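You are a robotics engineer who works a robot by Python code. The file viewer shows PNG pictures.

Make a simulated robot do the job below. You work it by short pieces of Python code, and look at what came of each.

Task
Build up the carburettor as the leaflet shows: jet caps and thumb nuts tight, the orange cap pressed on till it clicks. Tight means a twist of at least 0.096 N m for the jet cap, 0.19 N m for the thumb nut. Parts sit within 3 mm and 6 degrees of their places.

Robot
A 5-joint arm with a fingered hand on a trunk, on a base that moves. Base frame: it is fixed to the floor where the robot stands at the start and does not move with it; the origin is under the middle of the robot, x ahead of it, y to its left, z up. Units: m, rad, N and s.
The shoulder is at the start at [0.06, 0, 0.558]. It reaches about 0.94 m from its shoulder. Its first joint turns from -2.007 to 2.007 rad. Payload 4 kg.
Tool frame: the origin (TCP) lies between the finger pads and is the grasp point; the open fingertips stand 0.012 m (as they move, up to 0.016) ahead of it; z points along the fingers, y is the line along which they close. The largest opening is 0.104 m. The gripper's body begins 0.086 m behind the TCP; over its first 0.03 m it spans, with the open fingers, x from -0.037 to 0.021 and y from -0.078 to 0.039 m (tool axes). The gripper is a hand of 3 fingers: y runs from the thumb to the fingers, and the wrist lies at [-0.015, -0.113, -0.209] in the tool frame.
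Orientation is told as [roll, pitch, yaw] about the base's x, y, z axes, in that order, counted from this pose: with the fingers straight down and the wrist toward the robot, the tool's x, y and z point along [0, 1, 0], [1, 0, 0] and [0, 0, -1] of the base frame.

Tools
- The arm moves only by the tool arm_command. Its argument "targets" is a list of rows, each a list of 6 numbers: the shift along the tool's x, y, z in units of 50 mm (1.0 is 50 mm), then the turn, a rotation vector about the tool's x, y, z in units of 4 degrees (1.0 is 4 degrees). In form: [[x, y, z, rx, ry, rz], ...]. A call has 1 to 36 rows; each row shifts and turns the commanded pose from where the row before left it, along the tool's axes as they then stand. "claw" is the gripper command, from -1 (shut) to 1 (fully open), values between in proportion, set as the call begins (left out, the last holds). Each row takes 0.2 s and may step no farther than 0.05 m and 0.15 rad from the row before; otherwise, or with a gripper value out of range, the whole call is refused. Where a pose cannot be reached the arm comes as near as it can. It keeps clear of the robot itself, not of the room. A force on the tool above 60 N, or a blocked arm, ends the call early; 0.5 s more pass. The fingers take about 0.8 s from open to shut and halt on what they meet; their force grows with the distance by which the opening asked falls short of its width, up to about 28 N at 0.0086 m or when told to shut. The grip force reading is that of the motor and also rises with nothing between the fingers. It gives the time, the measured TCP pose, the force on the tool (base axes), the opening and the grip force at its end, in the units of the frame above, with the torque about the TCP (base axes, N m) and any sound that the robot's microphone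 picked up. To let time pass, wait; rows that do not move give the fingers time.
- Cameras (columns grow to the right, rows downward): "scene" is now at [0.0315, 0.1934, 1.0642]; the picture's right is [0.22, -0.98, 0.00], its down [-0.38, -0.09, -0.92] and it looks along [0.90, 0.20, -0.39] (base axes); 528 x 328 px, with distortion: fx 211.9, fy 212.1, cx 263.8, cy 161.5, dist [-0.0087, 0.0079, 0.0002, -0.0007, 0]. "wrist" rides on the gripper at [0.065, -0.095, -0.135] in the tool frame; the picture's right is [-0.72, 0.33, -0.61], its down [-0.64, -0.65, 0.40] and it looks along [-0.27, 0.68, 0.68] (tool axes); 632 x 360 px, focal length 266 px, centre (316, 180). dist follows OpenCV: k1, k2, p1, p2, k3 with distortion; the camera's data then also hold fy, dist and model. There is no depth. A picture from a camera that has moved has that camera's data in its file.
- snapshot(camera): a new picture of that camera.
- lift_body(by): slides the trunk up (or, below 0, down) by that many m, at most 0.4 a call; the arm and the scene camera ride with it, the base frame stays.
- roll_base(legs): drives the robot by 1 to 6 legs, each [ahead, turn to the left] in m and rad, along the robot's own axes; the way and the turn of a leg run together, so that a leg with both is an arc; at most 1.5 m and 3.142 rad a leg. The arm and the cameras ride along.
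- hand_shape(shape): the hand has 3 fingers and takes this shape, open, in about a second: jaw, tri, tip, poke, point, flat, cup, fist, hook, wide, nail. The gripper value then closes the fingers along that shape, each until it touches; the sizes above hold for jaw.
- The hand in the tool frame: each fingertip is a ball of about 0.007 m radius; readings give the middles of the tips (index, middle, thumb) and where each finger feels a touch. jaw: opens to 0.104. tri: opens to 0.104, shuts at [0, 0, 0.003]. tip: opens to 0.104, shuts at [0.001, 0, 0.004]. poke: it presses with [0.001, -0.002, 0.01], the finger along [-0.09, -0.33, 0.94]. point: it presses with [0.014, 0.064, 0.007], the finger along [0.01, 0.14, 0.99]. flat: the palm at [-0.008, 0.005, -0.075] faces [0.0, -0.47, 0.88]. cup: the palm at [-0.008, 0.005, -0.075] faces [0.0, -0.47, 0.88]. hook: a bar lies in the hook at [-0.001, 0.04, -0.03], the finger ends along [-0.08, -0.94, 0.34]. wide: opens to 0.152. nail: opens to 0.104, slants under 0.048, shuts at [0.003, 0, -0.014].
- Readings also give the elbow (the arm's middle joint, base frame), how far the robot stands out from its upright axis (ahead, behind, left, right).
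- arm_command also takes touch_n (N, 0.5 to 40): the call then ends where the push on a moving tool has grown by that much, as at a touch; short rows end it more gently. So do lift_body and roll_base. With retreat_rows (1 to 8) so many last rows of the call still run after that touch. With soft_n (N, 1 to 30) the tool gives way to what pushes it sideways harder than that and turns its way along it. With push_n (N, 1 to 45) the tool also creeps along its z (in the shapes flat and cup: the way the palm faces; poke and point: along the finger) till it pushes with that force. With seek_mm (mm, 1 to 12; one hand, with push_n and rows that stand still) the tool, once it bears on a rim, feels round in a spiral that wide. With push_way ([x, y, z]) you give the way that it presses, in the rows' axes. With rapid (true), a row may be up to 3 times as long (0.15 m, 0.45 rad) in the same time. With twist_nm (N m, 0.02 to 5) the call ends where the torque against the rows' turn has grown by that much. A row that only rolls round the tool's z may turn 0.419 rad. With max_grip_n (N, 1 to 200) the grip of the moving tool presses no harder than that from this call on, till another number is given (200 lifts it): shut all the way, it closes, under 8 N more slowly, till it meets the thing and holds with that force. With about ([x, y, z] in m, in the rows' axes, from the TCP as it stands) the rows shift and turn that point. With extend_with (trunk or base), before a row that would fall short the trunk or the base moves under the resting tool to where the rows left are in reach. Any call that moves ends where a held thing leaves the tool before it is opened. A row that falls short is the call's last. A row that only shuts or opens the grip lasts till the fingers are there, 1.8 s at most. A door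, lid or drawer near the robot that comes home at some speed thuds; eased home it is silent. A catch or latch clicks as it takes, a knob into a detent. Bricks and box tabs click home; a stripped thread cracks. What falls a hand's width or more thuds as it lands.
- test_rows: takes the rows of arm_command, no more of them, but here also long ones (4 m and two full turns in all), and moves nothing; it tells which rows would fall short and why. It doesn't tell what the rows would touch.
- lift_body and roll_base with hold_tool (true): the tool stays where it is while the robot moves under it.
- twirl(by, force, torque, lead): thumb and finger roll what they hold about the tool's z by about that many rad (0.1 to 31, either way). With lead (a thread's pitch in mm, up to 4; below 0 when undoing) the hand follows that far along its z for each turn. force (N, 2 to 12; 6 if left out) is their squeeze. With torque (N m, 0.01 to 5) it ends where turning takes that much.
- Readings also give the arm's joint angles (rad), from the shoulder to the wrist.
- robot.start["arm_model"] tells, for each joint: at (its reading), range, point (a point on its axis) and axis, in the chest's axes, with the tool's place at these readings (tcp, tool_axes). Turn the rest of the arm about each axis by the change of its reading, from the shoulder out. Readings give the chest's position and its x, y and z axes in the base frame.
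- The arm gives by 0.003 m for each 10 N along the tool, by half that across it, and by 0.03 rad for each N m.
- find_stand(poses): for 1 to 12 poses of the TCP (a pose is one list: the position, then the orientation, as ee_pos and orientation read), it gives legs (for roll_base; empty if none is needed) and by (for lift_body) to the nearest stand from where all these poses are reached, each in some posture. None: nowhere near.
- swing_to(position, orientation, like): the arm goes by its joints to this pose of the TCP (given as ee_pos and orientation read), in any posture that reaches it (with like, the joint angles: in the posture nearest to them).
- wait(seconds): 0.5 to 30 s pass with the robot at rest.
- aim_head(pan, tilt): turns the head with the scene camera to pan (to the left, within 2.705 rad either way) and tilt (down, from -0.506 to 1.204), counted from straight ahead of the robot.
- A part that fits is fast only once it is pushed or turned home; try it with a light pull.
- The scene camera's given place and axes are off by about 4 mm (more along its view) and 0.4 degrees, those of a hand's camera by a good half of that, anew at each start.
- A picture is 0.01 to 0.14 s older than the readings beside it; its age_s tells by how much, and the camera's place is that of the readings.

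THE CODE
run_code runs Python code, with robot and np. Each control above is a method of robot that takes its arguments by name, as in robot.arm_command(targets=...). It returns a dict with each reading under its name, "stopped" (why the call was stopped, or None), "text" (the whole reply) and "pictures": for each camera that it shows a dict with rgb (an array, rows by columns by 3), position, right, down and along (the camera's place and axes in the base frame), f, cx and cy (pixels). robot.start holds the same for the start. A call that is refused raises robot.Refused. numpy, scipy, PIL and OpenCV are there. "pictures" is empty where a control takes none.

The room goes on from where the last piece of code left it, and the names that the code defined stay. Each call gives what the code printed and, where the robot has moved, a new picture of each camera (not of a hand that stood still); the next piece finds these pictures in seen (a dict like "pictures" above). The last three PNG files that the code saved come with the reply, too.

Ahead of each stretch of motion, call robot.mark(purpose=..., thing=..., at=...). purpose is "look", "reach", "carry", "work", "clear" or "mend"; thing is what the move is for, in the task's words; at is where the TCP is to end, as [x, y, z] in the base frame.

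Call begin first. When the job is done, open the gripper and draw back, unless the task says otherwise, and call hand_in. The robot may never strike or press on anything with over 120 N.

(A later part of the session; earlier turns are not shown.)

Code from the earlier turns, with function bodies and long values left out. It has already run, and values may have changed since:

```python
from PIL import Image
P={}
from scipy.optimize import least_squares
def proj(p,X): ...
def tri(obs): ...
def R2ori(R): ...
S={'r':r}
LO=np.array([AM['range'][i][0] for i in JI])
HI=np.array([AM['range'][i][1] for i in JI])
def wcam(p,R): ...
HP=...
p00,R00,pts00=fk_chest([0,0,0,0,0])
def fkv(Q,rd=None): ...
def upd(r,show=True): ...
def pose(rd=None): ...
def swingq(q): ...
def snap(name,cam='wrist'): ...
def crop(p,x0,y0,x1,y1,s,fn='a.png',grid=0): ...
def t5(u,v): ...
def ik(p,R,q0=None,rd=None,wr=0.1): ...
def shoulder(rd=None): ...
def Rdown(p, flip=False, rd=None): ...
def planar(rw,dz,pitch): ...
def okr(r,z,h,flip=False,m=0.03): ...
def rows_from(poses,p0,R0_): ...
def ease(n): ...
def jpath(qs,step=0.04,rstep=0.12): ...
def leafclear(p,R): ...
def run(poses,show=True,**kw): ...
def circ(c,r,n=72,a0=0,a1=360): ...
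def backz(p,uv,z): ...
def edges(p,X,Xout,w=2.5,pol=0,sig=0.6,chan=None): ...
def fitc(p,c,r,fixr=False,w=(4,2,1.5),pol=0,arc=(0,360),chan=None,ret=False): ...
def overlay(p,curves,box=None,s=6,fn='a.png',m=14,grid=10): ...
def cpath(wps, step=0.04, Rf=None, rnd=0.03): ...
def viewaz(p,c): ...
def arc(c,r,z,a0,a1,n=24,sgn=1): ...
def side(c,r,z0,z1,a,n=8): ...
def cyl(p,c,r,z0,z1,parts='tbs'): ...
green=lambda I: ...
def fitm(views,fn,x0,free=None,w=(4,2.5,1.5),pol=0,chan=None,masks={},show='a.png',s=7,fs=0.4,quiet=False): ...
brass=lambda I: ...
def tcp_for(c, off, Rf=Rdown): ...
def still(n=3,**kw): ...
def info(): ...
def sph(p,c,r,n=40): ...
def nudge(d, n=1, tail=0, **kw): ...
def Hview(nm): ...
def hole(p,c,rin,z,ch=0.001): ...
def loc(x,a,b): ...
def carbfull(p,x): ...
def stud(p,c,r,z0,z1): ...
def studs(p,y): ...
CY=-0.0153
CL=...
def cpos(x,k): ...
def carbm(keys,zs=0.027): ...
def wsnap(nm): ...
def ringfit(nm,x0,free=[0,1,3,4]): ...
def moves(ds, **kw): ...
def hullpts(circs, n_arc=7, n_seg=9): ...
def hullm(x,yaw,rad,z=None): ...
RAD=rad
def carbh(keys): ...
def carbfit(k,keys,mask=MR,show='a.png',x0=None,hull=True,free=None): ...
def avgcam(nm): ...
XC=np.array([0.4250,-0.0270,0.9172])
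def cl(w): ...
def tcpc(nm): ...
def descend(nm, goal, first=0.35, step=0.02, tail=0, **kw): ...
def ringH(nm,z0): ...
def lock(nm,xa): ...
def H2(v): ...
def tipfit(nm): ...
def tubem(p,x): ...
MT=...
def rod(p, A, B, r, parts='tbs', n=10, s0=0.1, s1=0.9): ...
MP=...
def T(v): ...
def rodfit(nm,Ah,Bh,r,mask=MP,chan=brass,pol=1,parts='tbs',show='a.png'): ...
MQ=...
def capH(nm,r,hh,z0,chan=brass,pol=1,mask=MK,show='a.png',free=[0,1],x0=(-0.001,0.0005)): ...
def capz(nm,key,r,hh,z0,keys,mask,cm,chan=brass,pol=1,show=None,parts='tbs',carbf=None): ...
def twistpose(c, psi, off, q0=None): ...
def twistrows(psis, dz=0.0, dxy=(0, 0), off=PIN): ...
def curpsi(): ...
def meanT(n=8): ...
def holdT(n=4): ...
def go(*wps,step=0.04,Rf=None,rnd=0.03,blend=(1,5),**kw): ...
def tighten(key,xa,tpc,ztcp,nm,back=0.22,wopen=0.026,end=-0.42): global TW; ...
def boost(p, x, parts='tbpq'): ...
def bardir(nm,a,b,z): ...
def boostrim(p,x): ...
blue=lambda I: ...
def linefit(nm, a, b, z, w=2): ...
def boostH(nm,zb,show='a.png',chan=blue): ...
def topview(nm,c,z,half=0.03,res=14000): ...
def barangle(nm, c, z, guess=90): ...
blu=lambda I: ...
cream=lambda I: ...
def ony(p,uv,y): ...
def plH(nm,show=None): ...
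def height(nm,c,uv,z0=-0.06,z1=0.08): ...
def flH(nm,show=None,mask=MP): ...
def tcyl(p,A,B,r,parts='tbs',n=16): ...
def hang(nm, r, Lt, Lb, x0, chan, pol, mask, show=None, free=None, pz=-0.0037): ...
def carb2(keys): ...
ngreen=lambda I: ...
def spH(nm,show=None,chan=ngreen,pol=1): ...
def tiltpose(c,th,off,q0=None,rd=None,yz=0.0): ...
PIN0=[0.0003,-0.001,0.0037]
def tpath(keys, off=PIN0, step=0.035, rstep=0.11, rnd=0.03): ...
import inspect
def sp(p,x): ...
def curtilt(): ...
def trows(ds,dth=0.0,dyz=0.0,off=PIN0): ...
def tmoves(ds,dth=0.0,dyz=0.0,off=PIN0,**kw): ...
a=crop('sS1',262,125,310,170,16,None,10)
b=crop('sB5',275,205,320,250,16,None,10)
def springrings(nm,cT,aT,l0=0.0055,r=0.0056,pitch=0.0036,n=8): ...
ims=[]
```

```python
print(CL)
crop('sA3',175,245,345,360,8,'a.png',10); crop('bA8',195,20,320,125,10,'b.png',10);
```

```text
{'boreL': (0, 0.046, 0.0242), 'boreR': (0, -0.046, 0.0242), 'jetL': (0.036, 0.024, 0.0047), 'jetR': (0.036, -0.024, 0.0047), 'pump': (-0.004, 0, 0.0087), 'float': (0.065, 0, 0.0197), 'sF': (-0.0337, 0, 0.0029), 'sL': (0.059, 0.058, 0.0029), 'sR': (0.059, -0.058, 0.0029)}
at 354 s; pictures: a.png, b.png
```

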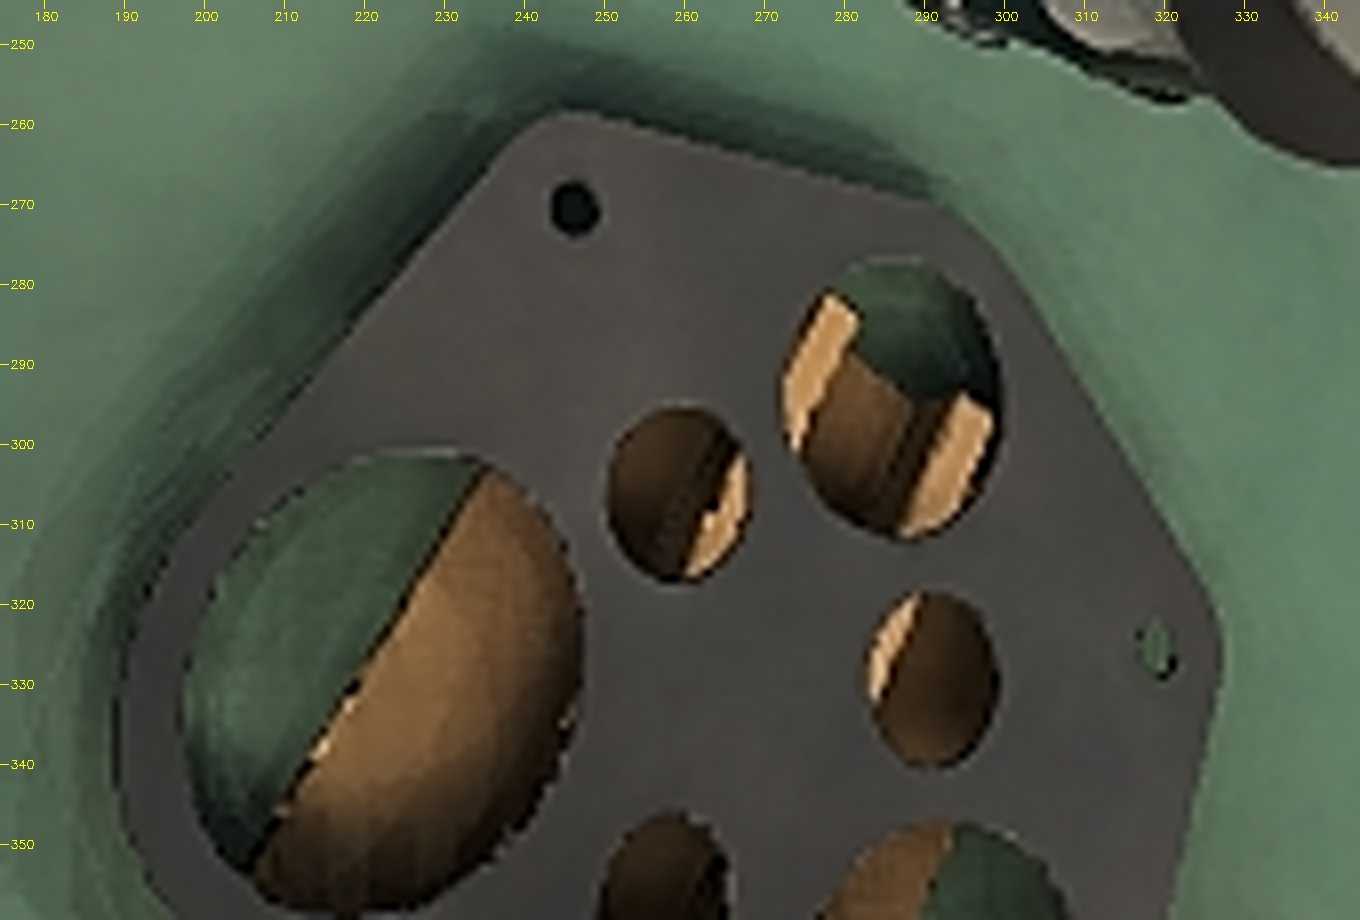

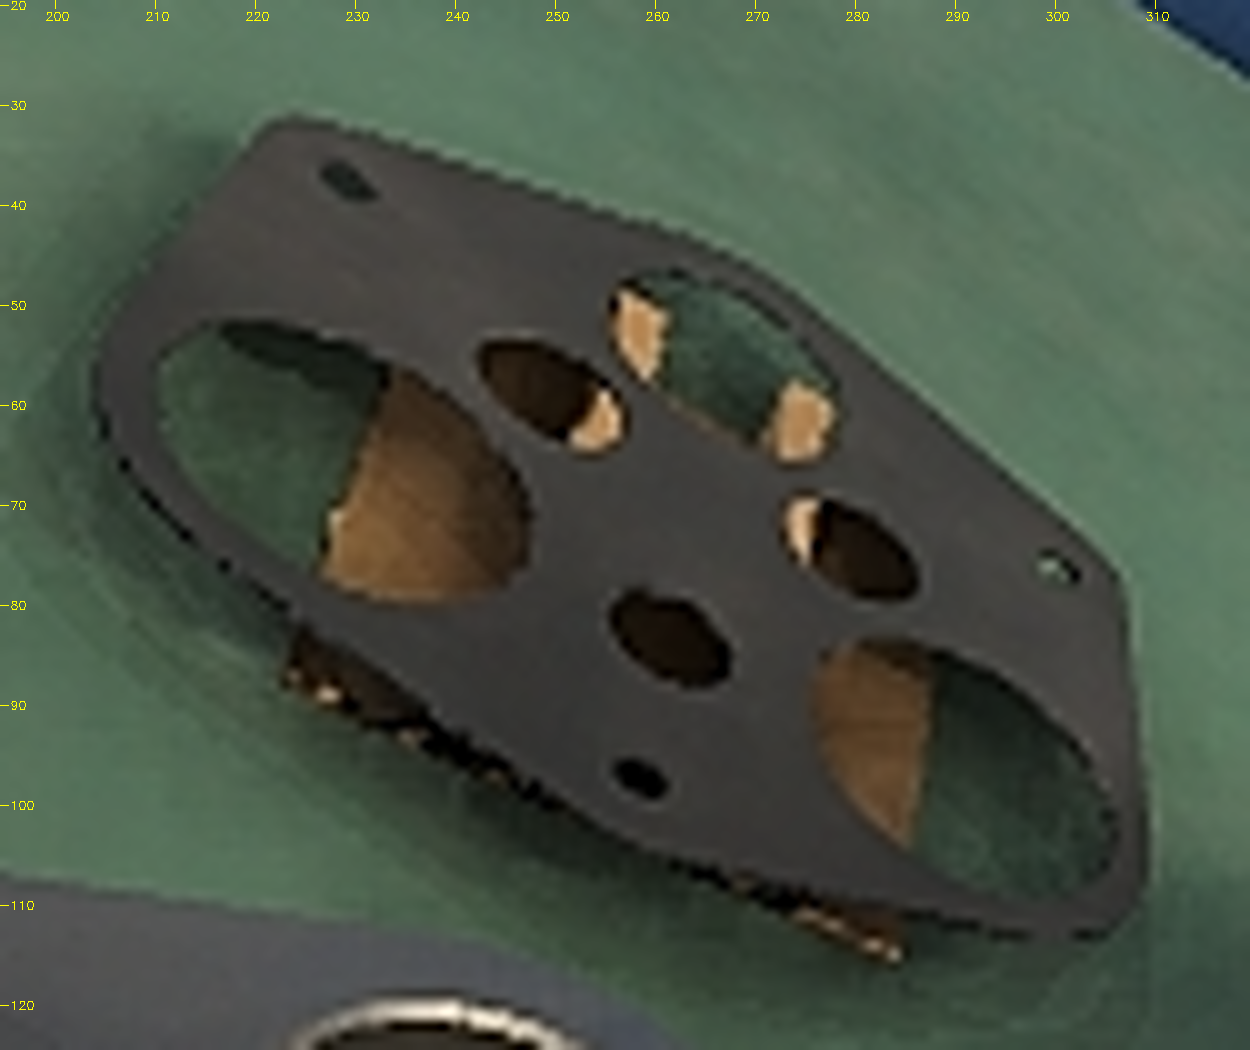

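```python
A,B=P['sA3'],P['bA8']
pts={'sL':((246.3,270.4),(229.2,37.5)),'sR':((319,325.8),(300.2,76.3)),'jL':((259.4,306.3),(249.7,59.2)),'jR':((291.2,329.5),(279.4,74.5)),'fl':((285.8,294.5),(266.5,56))}
for k,(a,b) in pts.items(): print(k,tri([(A,*a),(B,*b)]))
print(RAD)
```

```text
sL (array([0.7347, 0.0046, 0.8382]), [[0.2, 0.0], [-0.1, -0.0]])
sR (array([ 0.7328, -0.1121,  0.837 ]), [[0.3, 0.1], [-0.2, 0.0]])
jL (array([ 0.7123, -0.0299,  0.8363]), [[0.2, 0.0], [-0.1, 0.0]])
jR (array([ 0.7111, -0.0772,  0.837 ]), [[-0.0, -0.0], [0.0, -0.0]])
fl (array([ 0.7395, -0.0529,  0.8371]), [[0.1, 0.0], [-0.1, 0.0]])
[0.0318 0.0133 0.0126 0.0277]
at 354 s; pictures: none, as the robot has not moved
```

```python
def locx(x,a,b,yaw): 
    cs,sn=np.cos(yaw),np.sin(yaw); return np.array([x[0]+cs*a-sn*b,x[1]+sn*a+cs*b])
def gask(p,x):
    # x: centre x,y,z, yaw/10, bore r, jet r, pump r, float r, stud r, Rb,Rf,Rs,Rl, sF a, sLR a, sLR b
    yaw=x[3]*10; o=[]
    H=[(0,.046,x[4]),(0,-.046,x[4]),(.036,.024,x[5]),(.036,-.024,x[5]),(-.004,0,x[6]),(.065,0,x[7]),(x[13],0,x[8]),(x[14],x[15],x[8]),(x[14],-x[15],x[8])]
    for a,b,r in H:
        c=locx(x,a,b,yaw); az,d=viewaz(p,c); o.append(arc(c,r,x[2],az-80,az+80,14) ); o.append(arc(c,r,x[2]-0.001,az+100,az+260,14))
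    return o+hullm(x,yaw,x[9:13])
x0=[0.675,-0.053,0.837,-0.0016,0.028,0.0115,0.011,0.018,0.004,*RAD,-0.0337,0.059,0.058]
xg=fitm(['sA3','bA8','tB5'],gask,x0,w=(3,2,1.5),s=5,masks={'sA3':[(150,357),(400,357),(400,380),(150,380)]})
```

```text
fit [675.5 -52.3 838.   -1.9  25.1  11.    9.4  18.7   3.6  32.3  14.4  12.5  28.2 -34.5  58.3  57.9] med 0.31 n 869
at 354 s; pictures: none, as the robot has not moved
```

View a.png

```text
The path a.png is not an absolute path, it should start with `/`. Maybe you meant /a.png?
```

```python
overlay('sA3',[X for X,_ in gask(P['sA3'],xg)],box=(175,245,345,360),s=8,fn='a.png'); overlay('bA8',[X for X,_ in gask(P['bA8'],xg)],box=(195,20,320,125),s=10,fn='b.png');
```

```text
at 354 s; pictures: a.png, b.png
```

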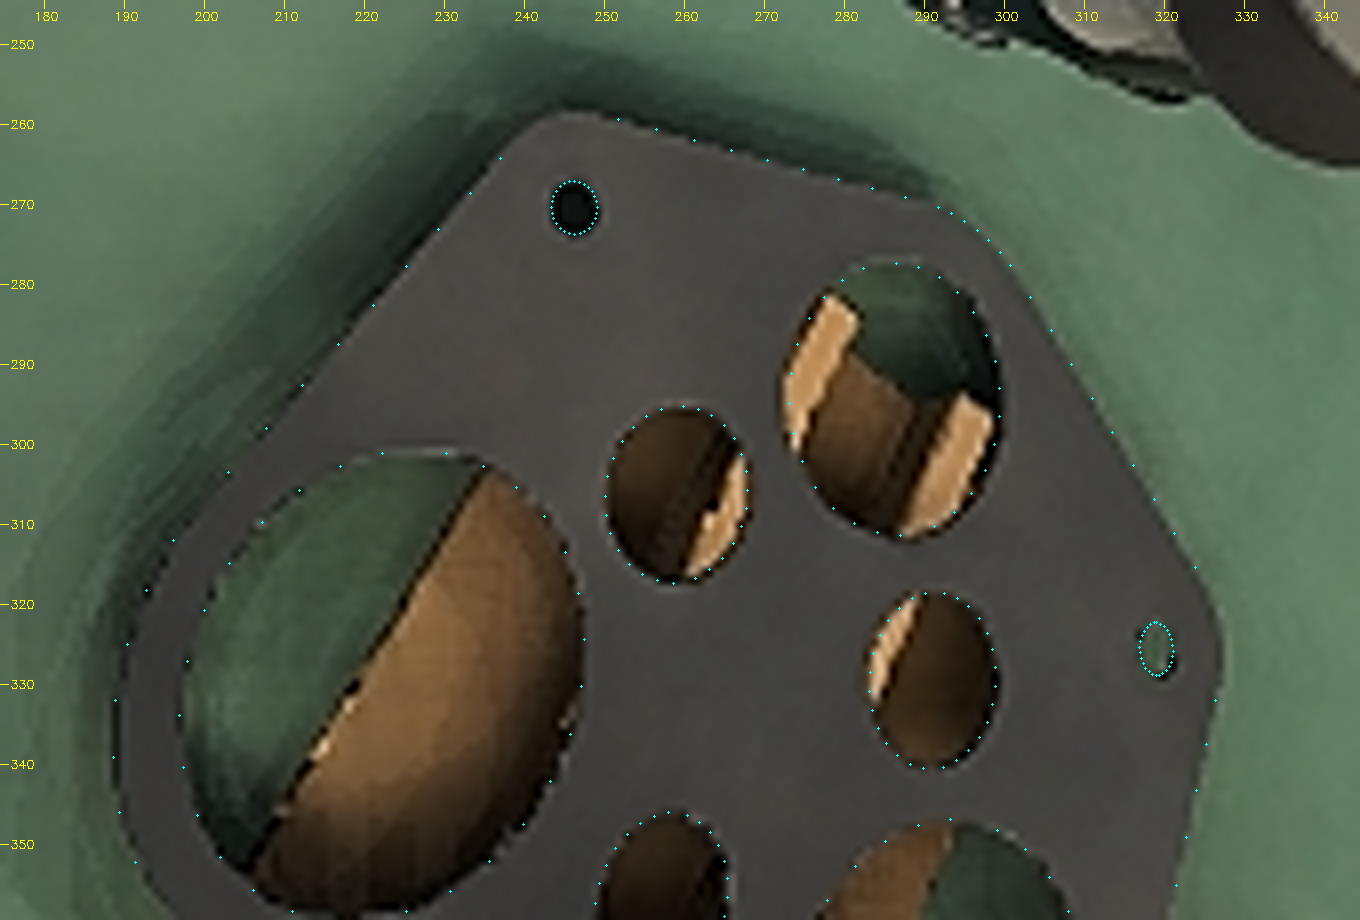

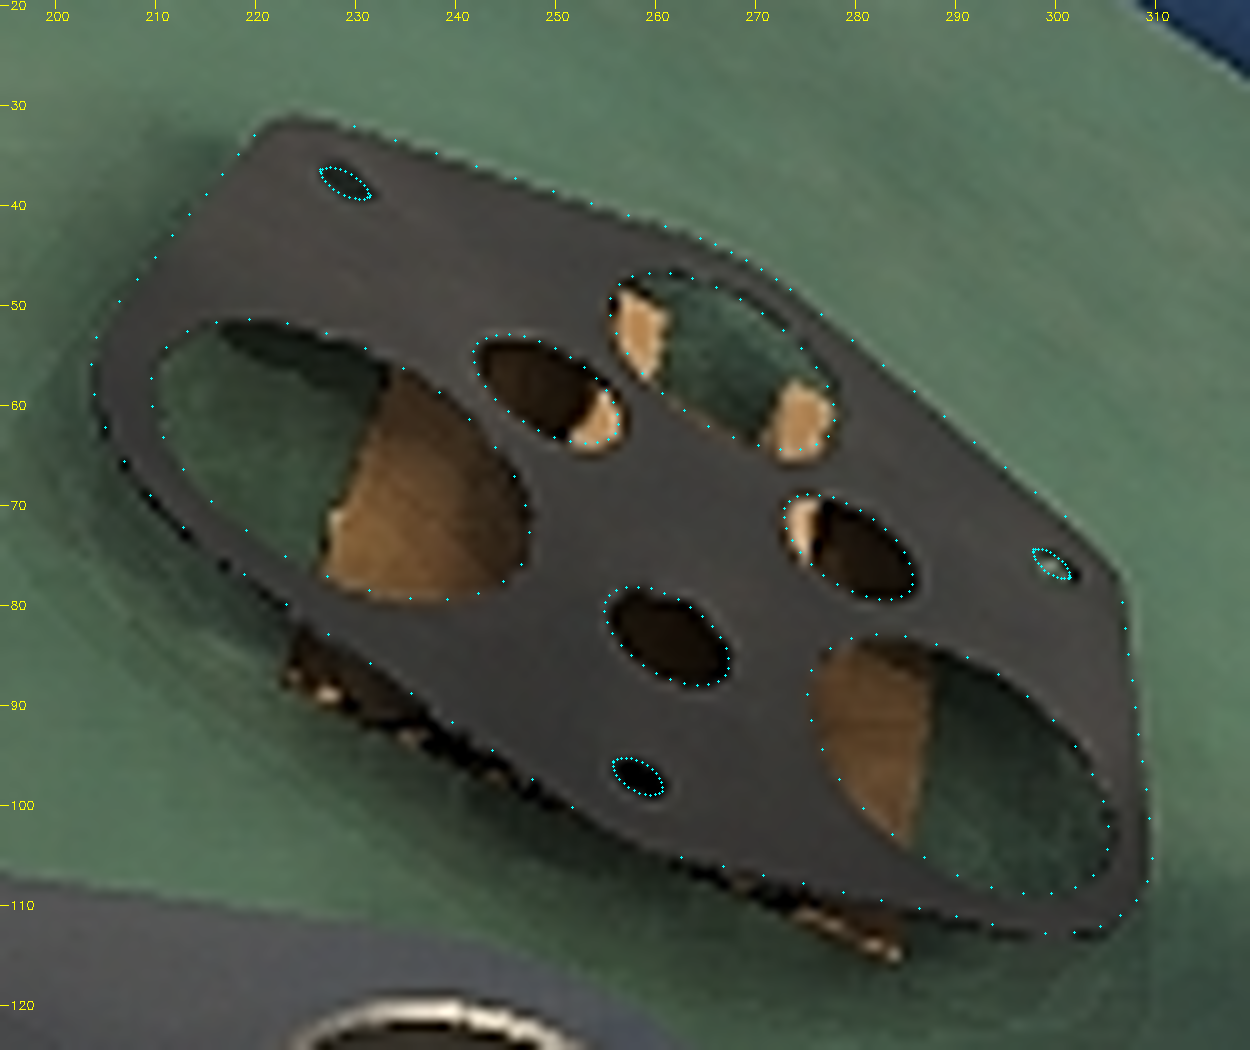

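```python
XG=xg.copy()
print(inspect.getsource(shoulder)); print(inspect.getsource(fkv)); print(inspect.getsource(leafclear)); print(LO,HI); print(S['r']['text'])
def fake(dx=0,dz=0,dy=0):
    rd=dict(S['r']); c=dict(rd['chest']) if isinstance(rd['chest'],dict) else np.array(rd['chest'],float)
    return rd,c
print(S['r']['chest'], p00)
```

```text
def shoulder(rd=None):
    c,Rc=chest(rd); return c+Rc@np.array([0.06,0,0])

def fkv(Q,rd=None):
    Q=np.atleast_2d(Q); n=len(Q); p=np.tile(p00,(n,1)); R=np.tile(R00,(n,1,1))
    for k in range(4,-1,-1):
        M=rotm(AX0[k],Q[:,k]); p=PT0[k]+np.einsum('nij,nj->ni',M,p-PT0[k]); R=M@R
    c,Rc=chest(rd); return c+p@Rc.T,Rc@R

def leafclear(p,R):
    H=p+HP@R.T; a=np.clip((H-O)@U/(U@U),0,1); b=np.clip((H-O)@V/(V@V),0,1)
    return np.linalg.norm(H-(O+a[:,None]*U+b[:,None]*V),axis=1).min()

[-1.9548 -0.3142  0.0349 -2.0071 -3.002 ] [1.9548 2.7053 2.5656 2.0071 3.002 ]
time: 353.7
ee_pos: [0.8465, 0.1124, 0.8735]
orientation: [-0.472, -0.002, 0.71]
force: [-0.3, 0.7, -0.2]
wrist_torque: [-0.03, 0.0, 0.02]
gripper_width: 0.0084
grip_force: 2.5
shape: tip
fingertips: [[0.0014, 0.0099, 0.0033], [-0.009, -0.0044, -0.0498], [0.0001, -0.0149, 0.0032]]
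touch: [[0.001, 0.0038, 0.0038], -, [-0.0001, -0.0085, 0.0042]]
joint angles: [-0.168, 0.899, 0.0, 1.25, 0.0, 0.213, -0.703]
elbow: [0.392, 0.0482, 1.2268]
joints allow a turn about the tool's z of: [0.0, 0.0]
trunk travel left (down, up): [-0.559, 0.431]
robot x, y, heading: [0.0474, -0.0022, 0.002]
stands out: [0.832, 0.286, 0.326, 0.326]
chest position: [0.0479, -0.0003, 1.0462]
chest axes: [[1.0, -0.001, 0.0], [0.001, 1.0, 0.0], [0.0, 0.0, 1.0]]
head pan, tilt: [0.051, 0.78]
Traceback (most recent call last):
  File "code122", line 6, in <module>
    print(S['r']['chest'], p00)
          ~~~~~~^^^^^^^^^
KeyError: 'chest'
at 354 s; pictures: none, as the robot has not moved
```

```python
def fake(x=None,y=None,h=None,hd=None):
    rd=dict(S['r']); c=list(rd['chest position'])
    if x is not None: c[0]=x
    if y is not None: c[1]=y
    if h is not None: c[2]=h
    rd['chest position']=c
    if hd is not None: rd['chest axes']=[[np.cos(hd),np.sin(hd),0],[-np.sin(hd),np.cos(hd),0],[0,0,1]]
    return rd
pump=np.r_[cpos(XC,'pump'),XC[2]]; print(pump)
for th in (50,55,60,63):
  for bx in (-0.08,-0.1,-0.12,-0.14,-0.16,-0.18):
    rd=fake(bx); o=[]
    for dz in (0.02,0.07):
        a,b,q,e=tiltpose(pump+[0,0,dz],np.radians(th),PIN0,rd=rd); o.append((round(e*1000,1),q.round(2)))
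    print(th,bx,o,'yaw',np.degrees(R2ori(b)[2]).round(1),'leaf',leafclear(a,b).round(3))
```

```text
[ 0.421  -0.0269  0.9172]
50 -0.08 [(np.float64(11.8), array([ 0.15,  0.07,  2.57, -0.38,  1.07])), (np.float64(7.8), array([ 0.15, -0.09,  2.57, -0.27,  1.08]))] yaw -53.6 leaf 0.065
50 -0.1 [(np.float64(4.3), array([ 0.14,  0.13,  2.57, -0.54,  1.09])), (np.float64(1.1), array([ 0.15, -0.03,  2.57, -0.42,  1.1 ]))] yaw -53.8 leaf 0.067
50 -0.12 [(np.float64(0.0), array([ 0.14,  0.19,  2.54, -0.62,  1.1 ])), (np.float64(0.0), array([ 0.14,  0.03,  2.51, -0.43,  1.1 ]))] yaw -53.5 leaf 0.067
50 -0.14 [(np.float64(0.0), array([ 0.13,  0.23,  2.47, -0.6 ,  1.1 ])), (np.float64(0.0), array([ 0.13,  0.08,  2.45, -0.42,  1.1 ]))] yaw -53.2 leaf 0.067
50 -0.16 [(np.float64(0.0), array([ 0.13,  0.27,  2.41, -0.57,  1.1 ])), (np.float64(0.0), array([ 0.13,  0.13,  2.39, -0.41,  1.1 ]))] yaw -52.9 leaf 0.067
50 -0.18 [(np.float64(0.0), array([ 0.12,  0.31,  2.35, -0.54,  1.1 ])), (np.float64(0.0), array([ 0.12,  0.17,  2.33, -0.39,  1.1 ]))] yaw -52.6 leaf 0.066
55 -0.08 [(np.float64(16.8), array([ 0.15,  0.08,  2.57, -0.4 ,  1.12])), (np.float64(13.0), array([ 0.15, -0.08,  2.57, -0.29,  1.14]))] yaw -55.3 leaf 0.064
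55 -0.1 [(np.float64(8.7), array([ 0.14,  0.15,  2.57, -0.57,  1.15])), (np.float64(5.9), array([ 0.15, -0.01,  2.57, -0.44,  1.16]))] yaw -55.4 leaf 0.066
55 -0.12 [(np.float64(0.1), array([ 0.14,  0.23,  2.57, -0.75,  1.17])), (np.float64(0.0), array([ 0.14,  0.06,  2.55, -0.56,  1.17]))] yaw -55.5 leaf 0.067
55 -0.14 [(np.float64(0.0), array([ 0.13,  0.27,  2.5 , -0.72,  1.17])), (np.float64(0.0), array([ 0.13,  0.1 ,  2.49, -0.55,  1.17]))] yaw -55.1 leaf 0.067
55 -0.16 [(np.float64(0.0), array([ 0.13,  0.3 ,  2.44, -0.7 ,  1.17])), (np.float64(0.0), array([ 0.13,  0.15,  2.43, -0.53,  1.17]))] yaw -54.8 leaf 0.067
55 -0.18 [(np.float64(0.0), array([ 0.12,  0.34,  2.38, -0.67,  1.17])), (np.float64(0.0), array([ 0.12,  0.19,  2.36, -0.51,  1.17]))] yaw -54.6 leaf 0.067
60 -0.08 [(np.float64(21.8), array([ 0.15,  0.09,  2.57, -0.43,  1.18])), (np.float64(18.2), array([ 0.15, -0.08,  2.57, -0.3 ,  1.19]))] yaw -56.9 leaf 0.063
60 -0.1 [(np.float64(13.0), array([ 0.14,  0.17,  2.57, -0.61,  1.2 ])), (np.float64(10.7), array([ 0.14, -0.  ,  2.57, -0.46,  1.21]))] yaw -56.8 leaf 0.064
60 -0.12 [(np.float64(4.0), array([ 0.14,  0.26,  2.57, -0.81,  1.23])), (np.float64(2.4), array([ 0.14,  0.08,  2.57, -0.64,  1.23]))] yaw -56.9 leaf 0.067
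60 -0.14 [(np.float64(0.0), array([ 0.13,  0.31,  2.53, -0.86,  1.24])), (np.float64(0.0), array([ 0.13,  0.14,  2.52, -0.68,  1.24]))] yaw -56.7 leaf 0.067
60 -0.16 [(np.float64(0.0), array([ 0.13,  0.34,  2.46, -0.83,  1.24])), (np.float64(0.0), array([ 0.13,  0.18,  2.46, -0.66,  1.24]))] yaw -56.4 leaf 0.067
60 -0.18 [(np.float64(0.0), array([ 0.12,  0.38,  2.4 , -0.79,  1.24])), (np.float64(0.0), array([ 0.12,  0.22,  2.39, -0.64,  1.24]))] yaw -56.1 leaf 0.067
63 -0.08 [(np.float64(24.8), array([ 0.15,  0.1 ,  2.57, -0.44,  1.21])), (np.float64(21.4), array([ 0.15, -0.07,  2.57, -0.31,  1.22]))] yaw -57.7 leaf 0.063
63 -0.1 [(np.float64(15.4), array([ 0.14,  0.18,  2.57, -0.64,  1.24])), (np.float64(13.5), array([ 0.14,  0.01,  2.57, -0.48,  1.24]))] yaw -57.6 leaf 0.064
63 -0.12 [(np.float64(6.5), array([ 0.14,  0.29,  2.57, -0.85,  1.26])), (np.float64(4.8), array([ 0.14,  0.1 ,  2.57, -0.66,  1.26]))] yaw -57.6 leaf 0.066
63 -0.14 [(np.float64(0.0), array([ 0.13,  0.34,  2.54, -0.94,  1.27])), (np.float64(0.0), array([ 0.13,  0.16,  2.54, -0.76,  1.27]))] yaw -57.5 leaf 0.067
63 -0.16 [(np.float64(0.0), array([ 0.13,  0.37,  2.47, -0.91,  1.27])), (np.float64(0.0), array([ 0.13,  0.2 ,  2.47, -0.74,  1.27]))] yaw -57.2 leaf 0.067
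63 -0.18 [(np.float64(0.0), array([ 0.12,  0.4 ,  2.41, -0.87,  1.27])), (np.float64(0.0), array([ 0.12,  0.25,  2.41, -0.71,  1.27]))] yaw -56.9 leaf 0.067
at 354 s; pictures: none, as the robot has not moved
```

```python
print(MT,MQ,MP)
BX=-0.155; THP=np.radians(61)
def preview(a,b,bg='sB5',fn='a.png',extra=[]):
    cam=dict(wcam(a,b),rgb=P[bg]['rgb'].copy()); cur=[]
    for k,(aa,bb,r) in CL.items():
        c=cpos(XC,k); cur.append(circ([c[0],c[1],XC[2]],r,30,0,360))
        if k[0]=='s': cur.append(np.array([[c[0],c[1],XC[2]+z] for z in np.linspace(0,.027,12)]))
    cur+= [X for X,_ in hullm(XC,CY,RAD)]+extra
    return overlay(cam,cur,box=(0,0,632,360),s=2,fn=fn,grid=0)
ims=[]
for dz in (0.065,0.035):
    a,b,q,e=tiltpose(pump+[0,0,dz],THP,PIN0,rd=fake(BX)); ims.append(preview(a,b,fn=None,extra=[np.array([pump+[0,0,z] for z in np.linspace(0,.011,8)])]))
Image.fromarray(np.vstack(ims)).save('a.png')
```

```text
[(274, 262), (278, 249), (290, 243), (297, 240), (318, 241), (326, 236), (335, 205), (400, 110), (632, 160), (632, 360), (440, 360), (360, 290), (300, 285), (280, 272)] [(273, 262), (277, 247), (290, 242), (297, 239), (318, 240), (326, 235), (322, 215), (302, 214), (302, 198), (330, 160), (385, 112), (632, 160), (632, 360), (440, 360), (430, 250), (360, 283), (340, 290), (300, 286), (278, 272)] [(283, 248), (284, 238), (289, 231), (297, 227), (302, 224), (312, 224), (330, 220), (400, 110), (632, 160), (632, 360), (440, 360), (320, 266), (295, 258)]
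at 354 s; pictures: a.png
```

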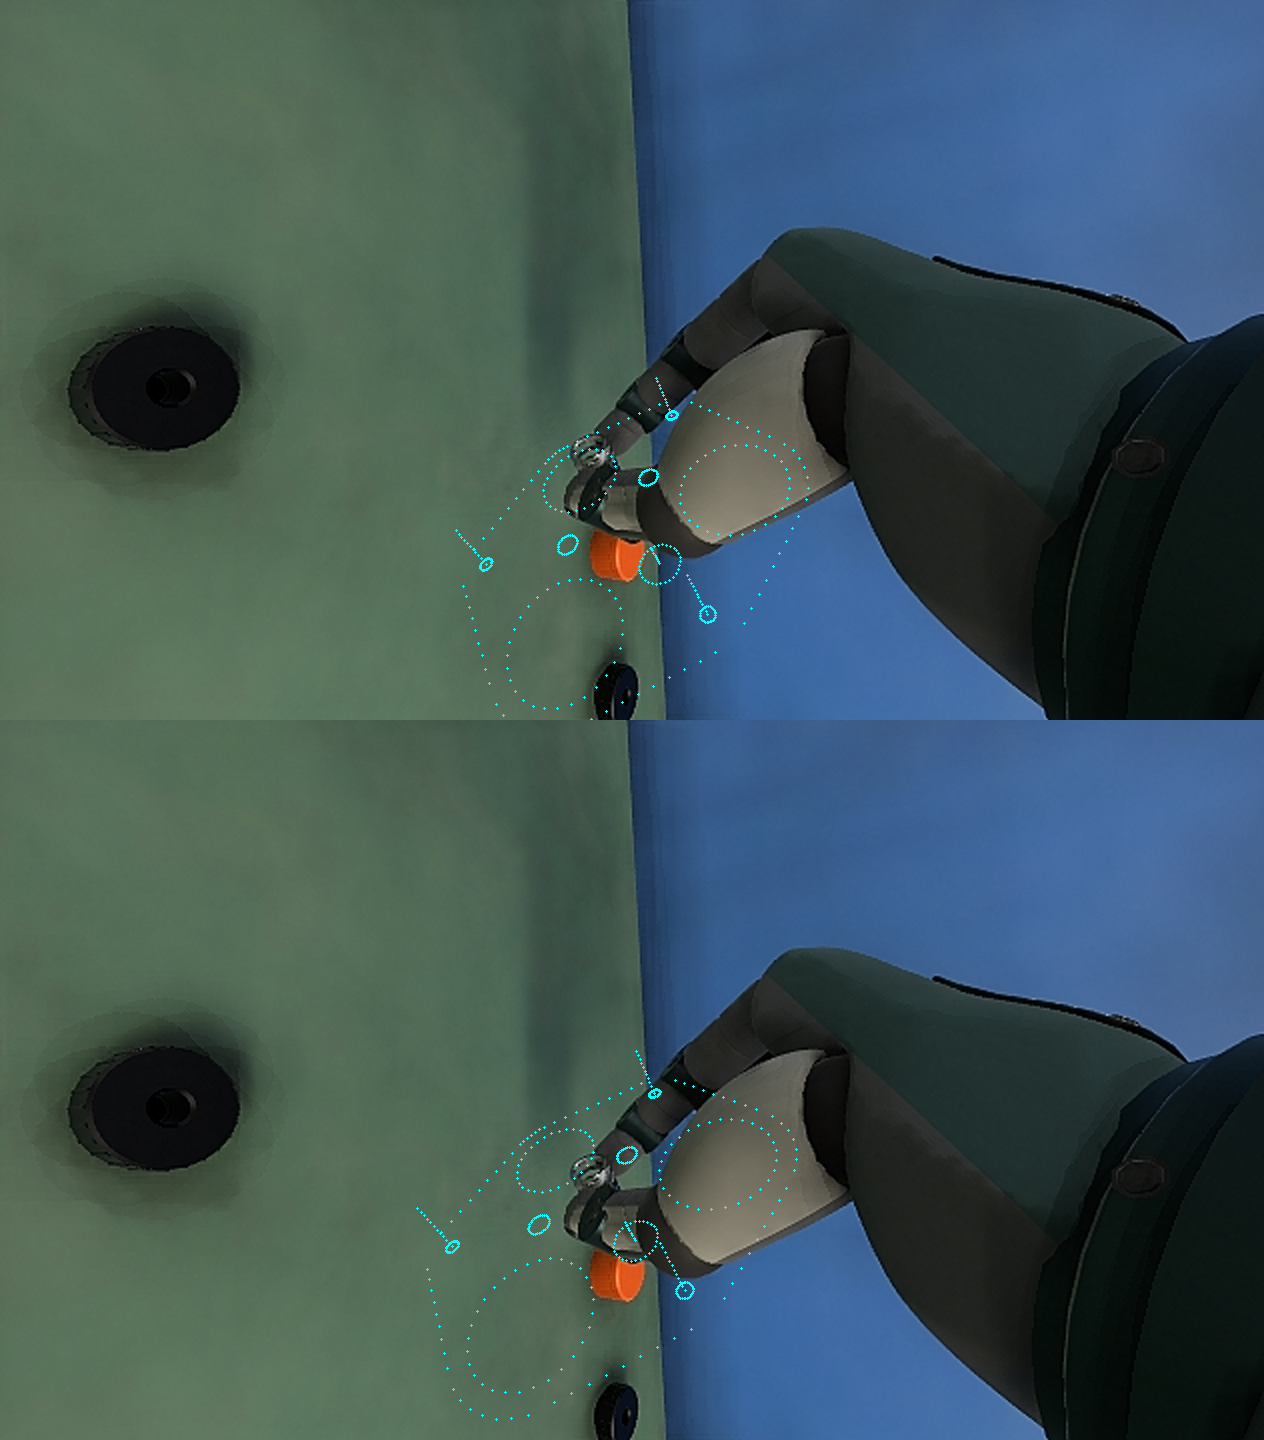

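```python
robot.mark(purpose='look',thing='floor behind the robot',at=pose()[0].tolist())
upd(robot.aim_head(pan=2.7,tilt=0.85))
snap('back','scene'); p=P['back']
t=np.linspace(0,2*np.pi,60); ring=np.c_[-0.155+0.33*np.cos(t),0.33*np.sin(t),0*t]; ring=ring[(ring-p['position'])@p['along']>0.2]
overlay(p,[ring],box=(0,0,528,328),s=2,grid=0);
```

```text
t 356.4 pos [0.8467, 0.1129, 0.8734] ori [-0.472, -0.002, 0.71] F [-0.5, 1.0, 0.2] T [0.03, 0.02, -0.02] w 0.0084 g 1.5 stop None
at 356 s; pictures: scene, wrist, a.png
```

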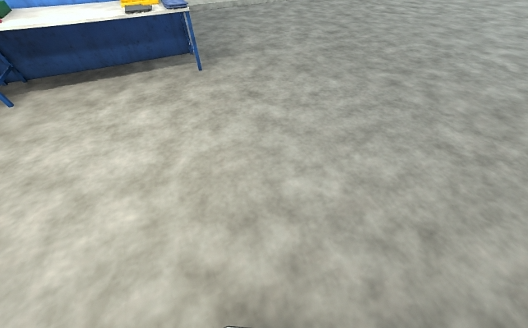

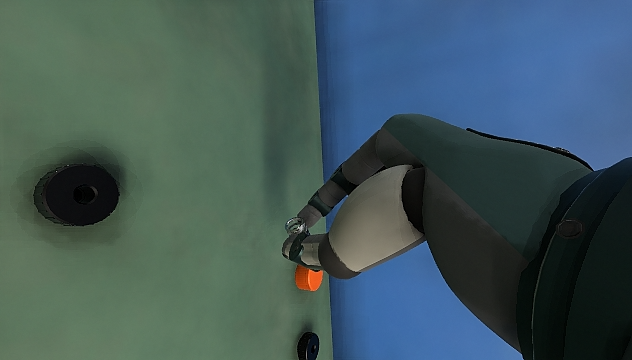

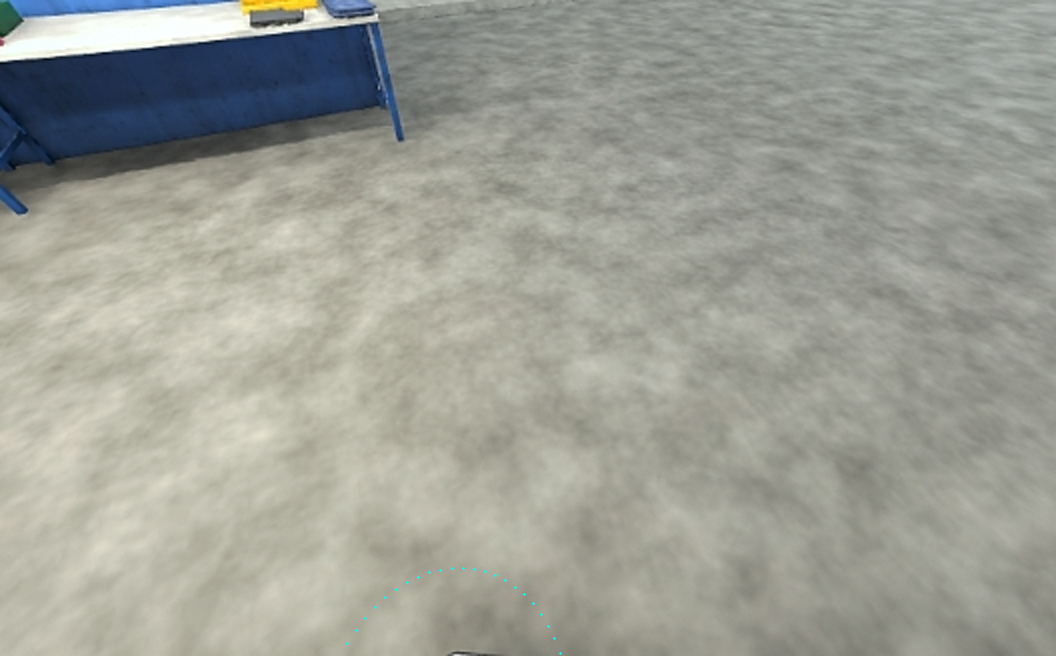

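```python
upd(robot.aim_head(pan=0.0,tilt=0.72),False)
dB=S['r']['chest position'][0]-BX
goal=pump+[dB,0,0.075]; tp,tR=pose(); c0=tp+tR@np.array(PIN0)
ps=tpath([(c0+[-0.03,-0.015,0.07],np.radians(-12)),(goal,THP)],step=0.03,rstep=0.11,rnd=0.05)
print(len(ps),min(leafclear(a,b) for a,b in ps),min(leafclear(ps[-1][0]-[x,0,0],ps[-1][1]) for x in np.linspace(0,dB,10)))
print(np.round([ (a+HP@b.T)[[2,3,4,5,6,8],2].min() for a,b in ps],3))
t=robot.test_rows(targets=rows_from(ps,*pose())); print(t['text'][:300])
robot.mark(purpose='carry',thing='spring',at=(ps[-1][0]-[dB,0,0]).tolist())
run(ps); info()
wsnap('sC0'); snap('sS2','scene')
uv=proj(P['sS2'],pose()[0])[0].astype(int)
a=crop('sS2',uv[0]-24,uv[1]-22,uv[0]+24,uv[1]+23,16,None,10); b=crop('sC0',275,205,320,250,16,None,10)
Image.fromarray(np.hstack([a,b])).save('a.png')
```

```text
25 0.1008926976782817 0.05765311642258242
[0.872 0.888 0.904 0.918 0.927 0.934 0.939 0.942 0.945 0.948 0.95  0.953 0.956 0.959 0.962 0.964 0.967 0.97  0.973 0.976 0.979 0.982 0.985 0.988
 0.989]
every row is in reach
fingertips at the last pose, as now bent (base frame): [[0.629, -0.036, 0.992], [0.578, -0.053, 1.01], [0.614, -0.016, 0.992]]
t 364.6 pos [0.6211, -0.0308, 0.9941] ori [1.061, 0.0, -0.991] F [0.4, -0.2, 0.1] T [-0.04, -0.03, 0.0] w 0.0084 g 2.4 stop None
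   err [-0.6201 -1.1715  0.3686] [-0.002   0.0031 -0.0002]
shape: tip
fingertips: [[0.0008, 0.0092, 0.0026], [-0.009, -0.0044, -0.0498], [0.0001, -0.0149, 0.0032]]
touch: [[0.0014, 0.004, 0.0037], -, [0.0007, -0.0097, 0.0036]]
at 365 s; pictures: scene, wrist, a.png
```

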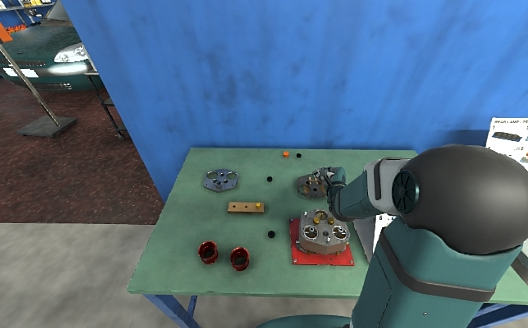

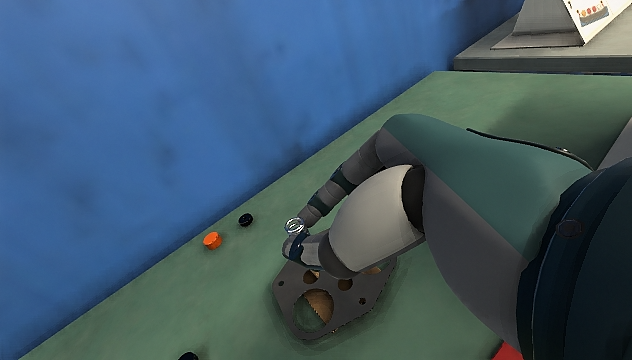

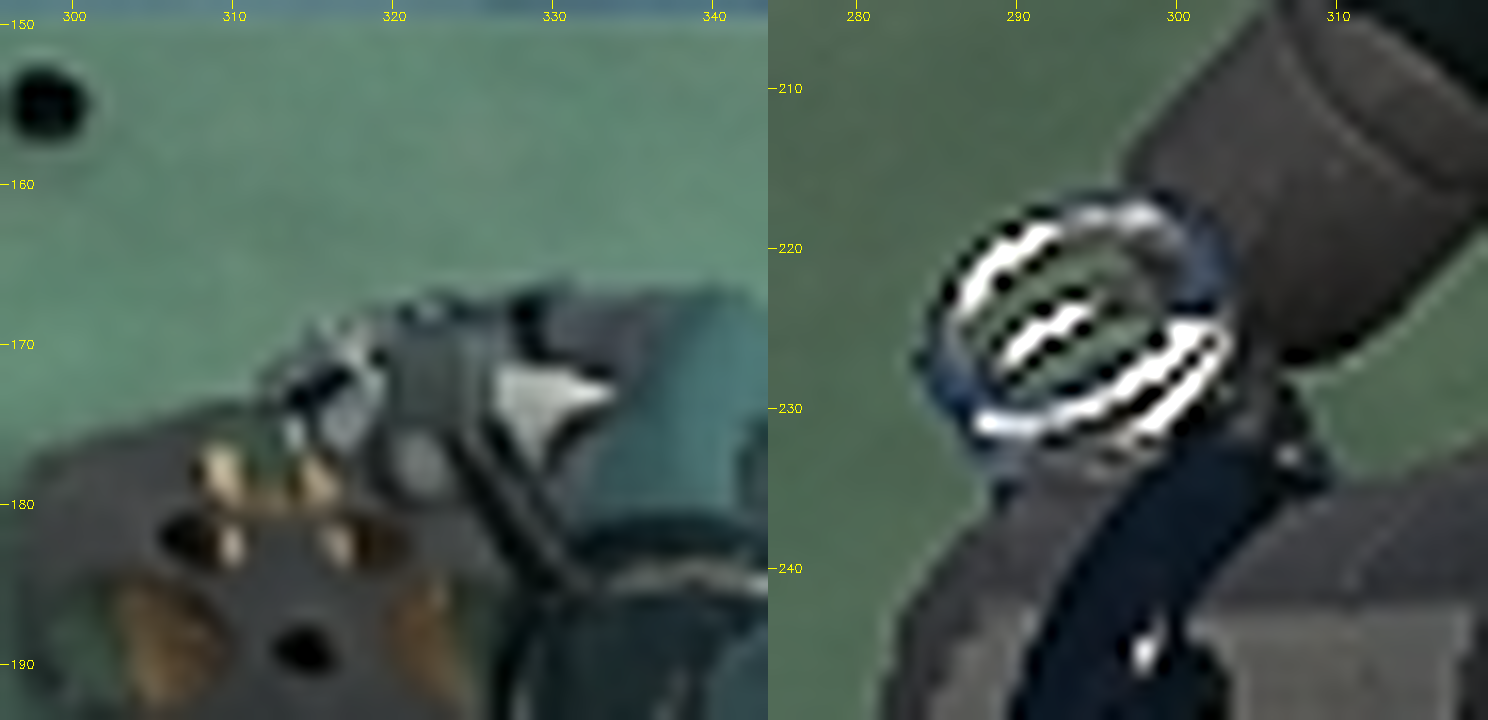

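```python
upd(robot.roll_base(legs=[[-dB,0]])); info(); print(S['r']['chest position'],S['r']['robot x, y, heading'])
wsnap('sC1')
MSP=[(281,250),(283,236),(282,224),(288,216),(296,214),(330,160),(385,112),(632,160),(632,360),(520,360),(430,250),(360,283),(335,280),(300,268),(284,260)]
xa=fitm(['sC1'],carb2(['boreL','sF','sL','pump']),XC,masks={'sC1':MSP},w=(4,2,1.2),show='a.png')
```

```text
t 366.3 pos [0.4167, -0.0303, 0.9916] ori [1.06, 0.002, -0.991] F [0.2, 0.2, -0.4] T [0.0, -0.01, 0.03] w 0.0084 g 2.4 stop None
shape: tip
fingertips: [[0.0008, 0.0092, 0.0026], [-0.009, -0.0044, -0.0498], [0.0001, -0.0149, 0.0032]]
touch: [[0.0011, 0.0042, 0.0036], -, [0.0006, -0.0091, 0.0033]]
[-0.1569, 0.0, 1.0464] [-0.1565, 0.0009, 0.001]
fit [426.3 -27.5 914.6] med 0.2 n 189
at 366 s; pictures: scene, wrist, a.png
```

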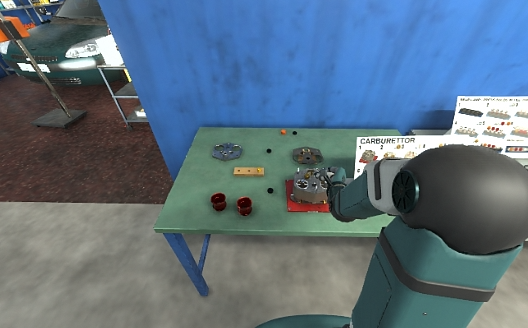

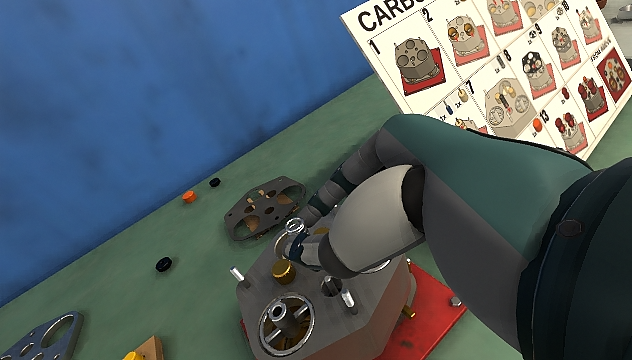

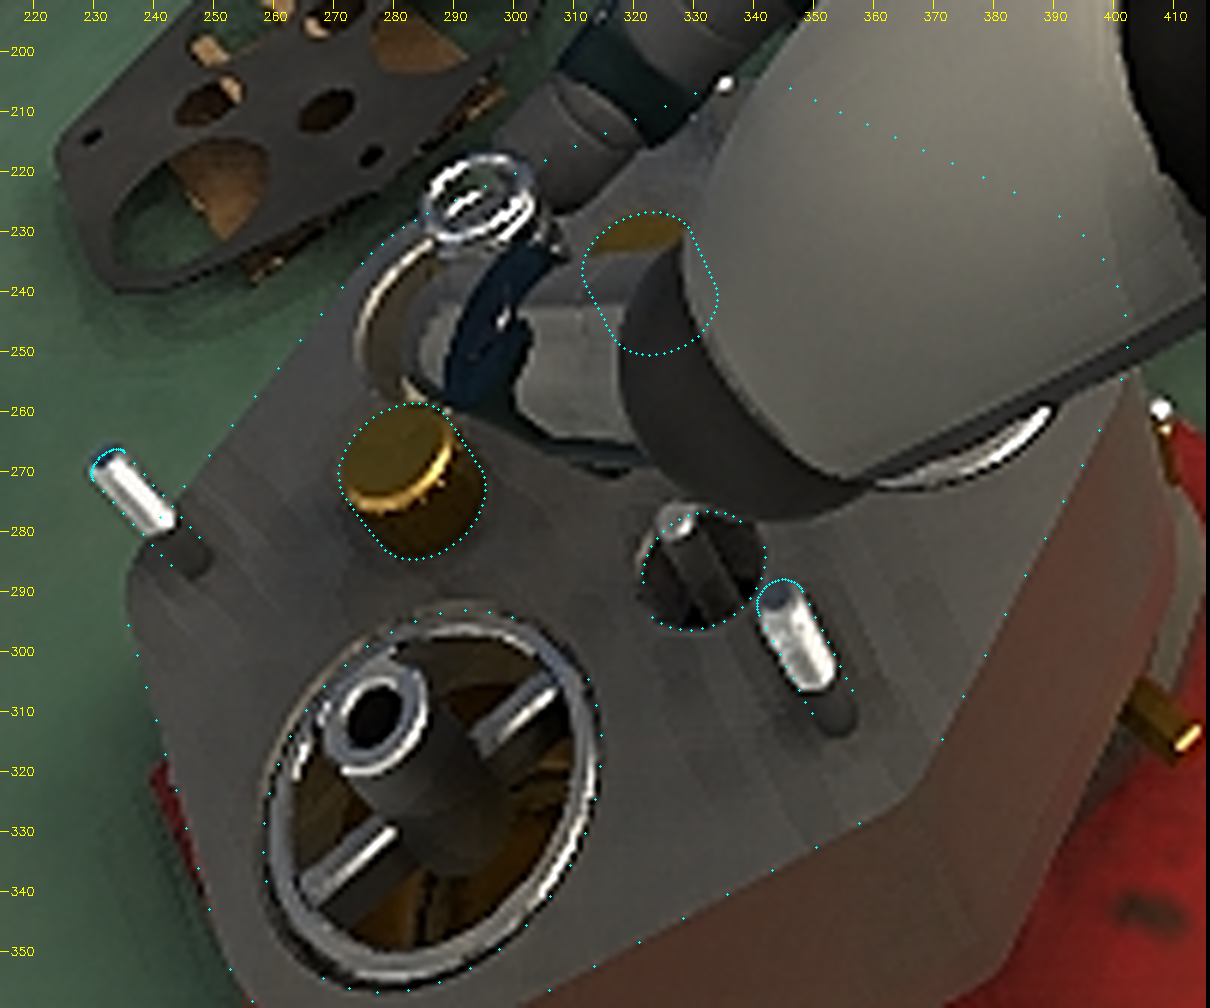

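```python
ringuv=np.array([(284.9,226.5),(286,223.8),(287.5,221.7),(289.5,220),(291.5,218.9),(294.5,218.1),(297.5,218),(300,219.1),(301.7,221),(301.8,223.5),(300.4,225.6),(298.3,227.5),(295.5,229.2),(292.8,230.4),(288.8,231),(286.2,229.6)])
cam=dict(wcam(np.zeros(3),np.eye(3))); cT=np.array([0.0008,-0.0027,0.0036])
def ringT(x,n=200):
    a=np.array([-np.cos(x[0]),x[1],np.sin(x[0])]); a/=np.linalg.norm(a); e1=np.cross(a,[0,1,0]); e1/=np.linalg.norm(e1); e2=np.cross(a,e1); t=np.linspace(0,2*np.pi,n)
    c=cT+e1*x[4]*1e-3+e2*x[5]*1e-3
    return c-a*x[2]*1e-3+x[3]*1e-3*(np.cos(t)[:,None]*e1+np.sin(t)[:,None]*e2),a,c
def f(x):
    uv=proj(cam,ringT(x,1500)[0]); return np.r_[np.linalg.norm(uv[None]-ringuv[:,None],axis=2).min(1),x[4]*0.5,x[5]*0.7,(x[0]-0.475)*1,x[1]*1]
o=least_squares(f,[0.475,0,6,5.6,0,0],diff_step=None,x_scale=[.1,.1,1,1,1,1]); print(o.x,np.degrees(o.x[0]),np.abs(o.fun).mean())
R_,aT,cS=ringT(o.x); tp,tR=pose(); print('axis world',tR@aT,'centre',cS)
cam['rgb']=P['sC0']['rgb']; overlay(cam,[R_[::4]],box=(275,205,320,250),s=16)
tpc=tcpc('sC1'); top=tpc+tR@(cS-aT*o.x[2]*1e-3); bot=top+tR@aT*0.028
print('top',(top-np.r_[cpos(xa,'pump'),xa[2]])*1000,'bot',(bot-np.r_[cpos(xa,'pump'),xa[2]])*1000)
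print('rod top',backz(P['sC1'],[(327,278)],xa[2]+0.011)-np.r_[cpos(xa,'pump'),xa[2]])
```

```text
[ 0.5057 -0.0581  6.9798  5.8925 -1.2006  0.572 ] 28.974569276008992 0.1679434519799125
axis world [-0.0371  0.0474 -0.9982] centre [ 0.0014 -0.0033  0.0046]
top [-3.1402  2.7943 83.3199] bot [-4.1802  4.1225 55.3708]
rod top [[ 0.0003 -0.0002  0.011 ]]
at 366 s; pictures: a.png
```

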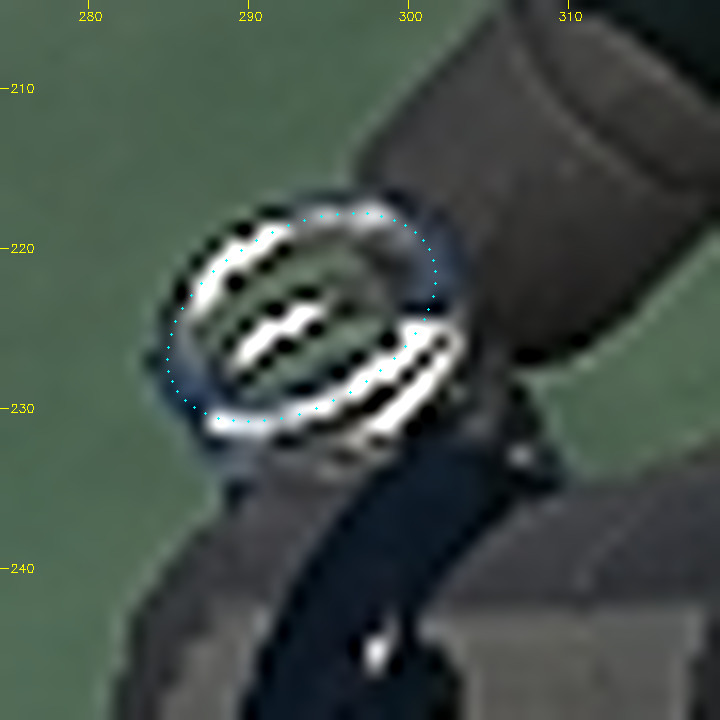

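```python
LS=o.x[2]*1e-3; SBOT=cS+aT*(0.028-LS); STOP_=cS-aT*LS
def springerr(nm,xa):
    tp,tR=pose(P[nm]['rd']); tpc=tcpc(nm); pm=np.r_[cpos(xa,'pump'),xa[2]]
    return tpc+tR@STOP_-pm, tpc+tR@SBOT-pm
et,eb=springerr('sC1',xa); d=-(0.25*et+0.75*eb); d[2]=0.018-eb[2]; print(d*1000)
robot.mark(purpose='carry',thing='spring',at=(pose()[0]+d+[0,0,-0.014]).tolist())
s=np.r_[0,ease(5)]; h=np.clip(s/0.5,0,1); pts=np.c_[h*d[0],h*d[1],s*d[2]]
tmoves(list(np.diff(pts,axis=0))); info()
wsnap('sC2')
xa=fitm(['sC2'],carb2(['boreL','sF','sL']),XC,masks={'sC2':MSP},w=(4,2,1.2),show='a.png')
print(np.array(springerr('sC2',xa))*1000)
```

```text
[  3.9202  -3.7904 -37.3708]
t 367.6 pos [0.4191, -0.0325, 0.9558] ori [1.058, -0.002, -0.996] F [-0.4, -0.3, 0.3] T [0.02, -0.03, -0.01] w 0.0084 g 2.1 stop None
shape: tip
fingertips: [[0.0008, 0.0092, 0.0026], [-0.009, -0.0044, -0.0498], [0.0001, -0.0149, 0.0032]]
touch: [[0.0016, 0.0036, 0.0038], -, [0.0002, -0.0084, 0.004]]
fit [423.5 -27.3 916.6] med 0.18 n 158
[[ 2.0521 -0.3587 45.0219]
 [ 1.0326  0.8504 17.0666]]
at 368 s; pictures: scene, wrist, a.png
```

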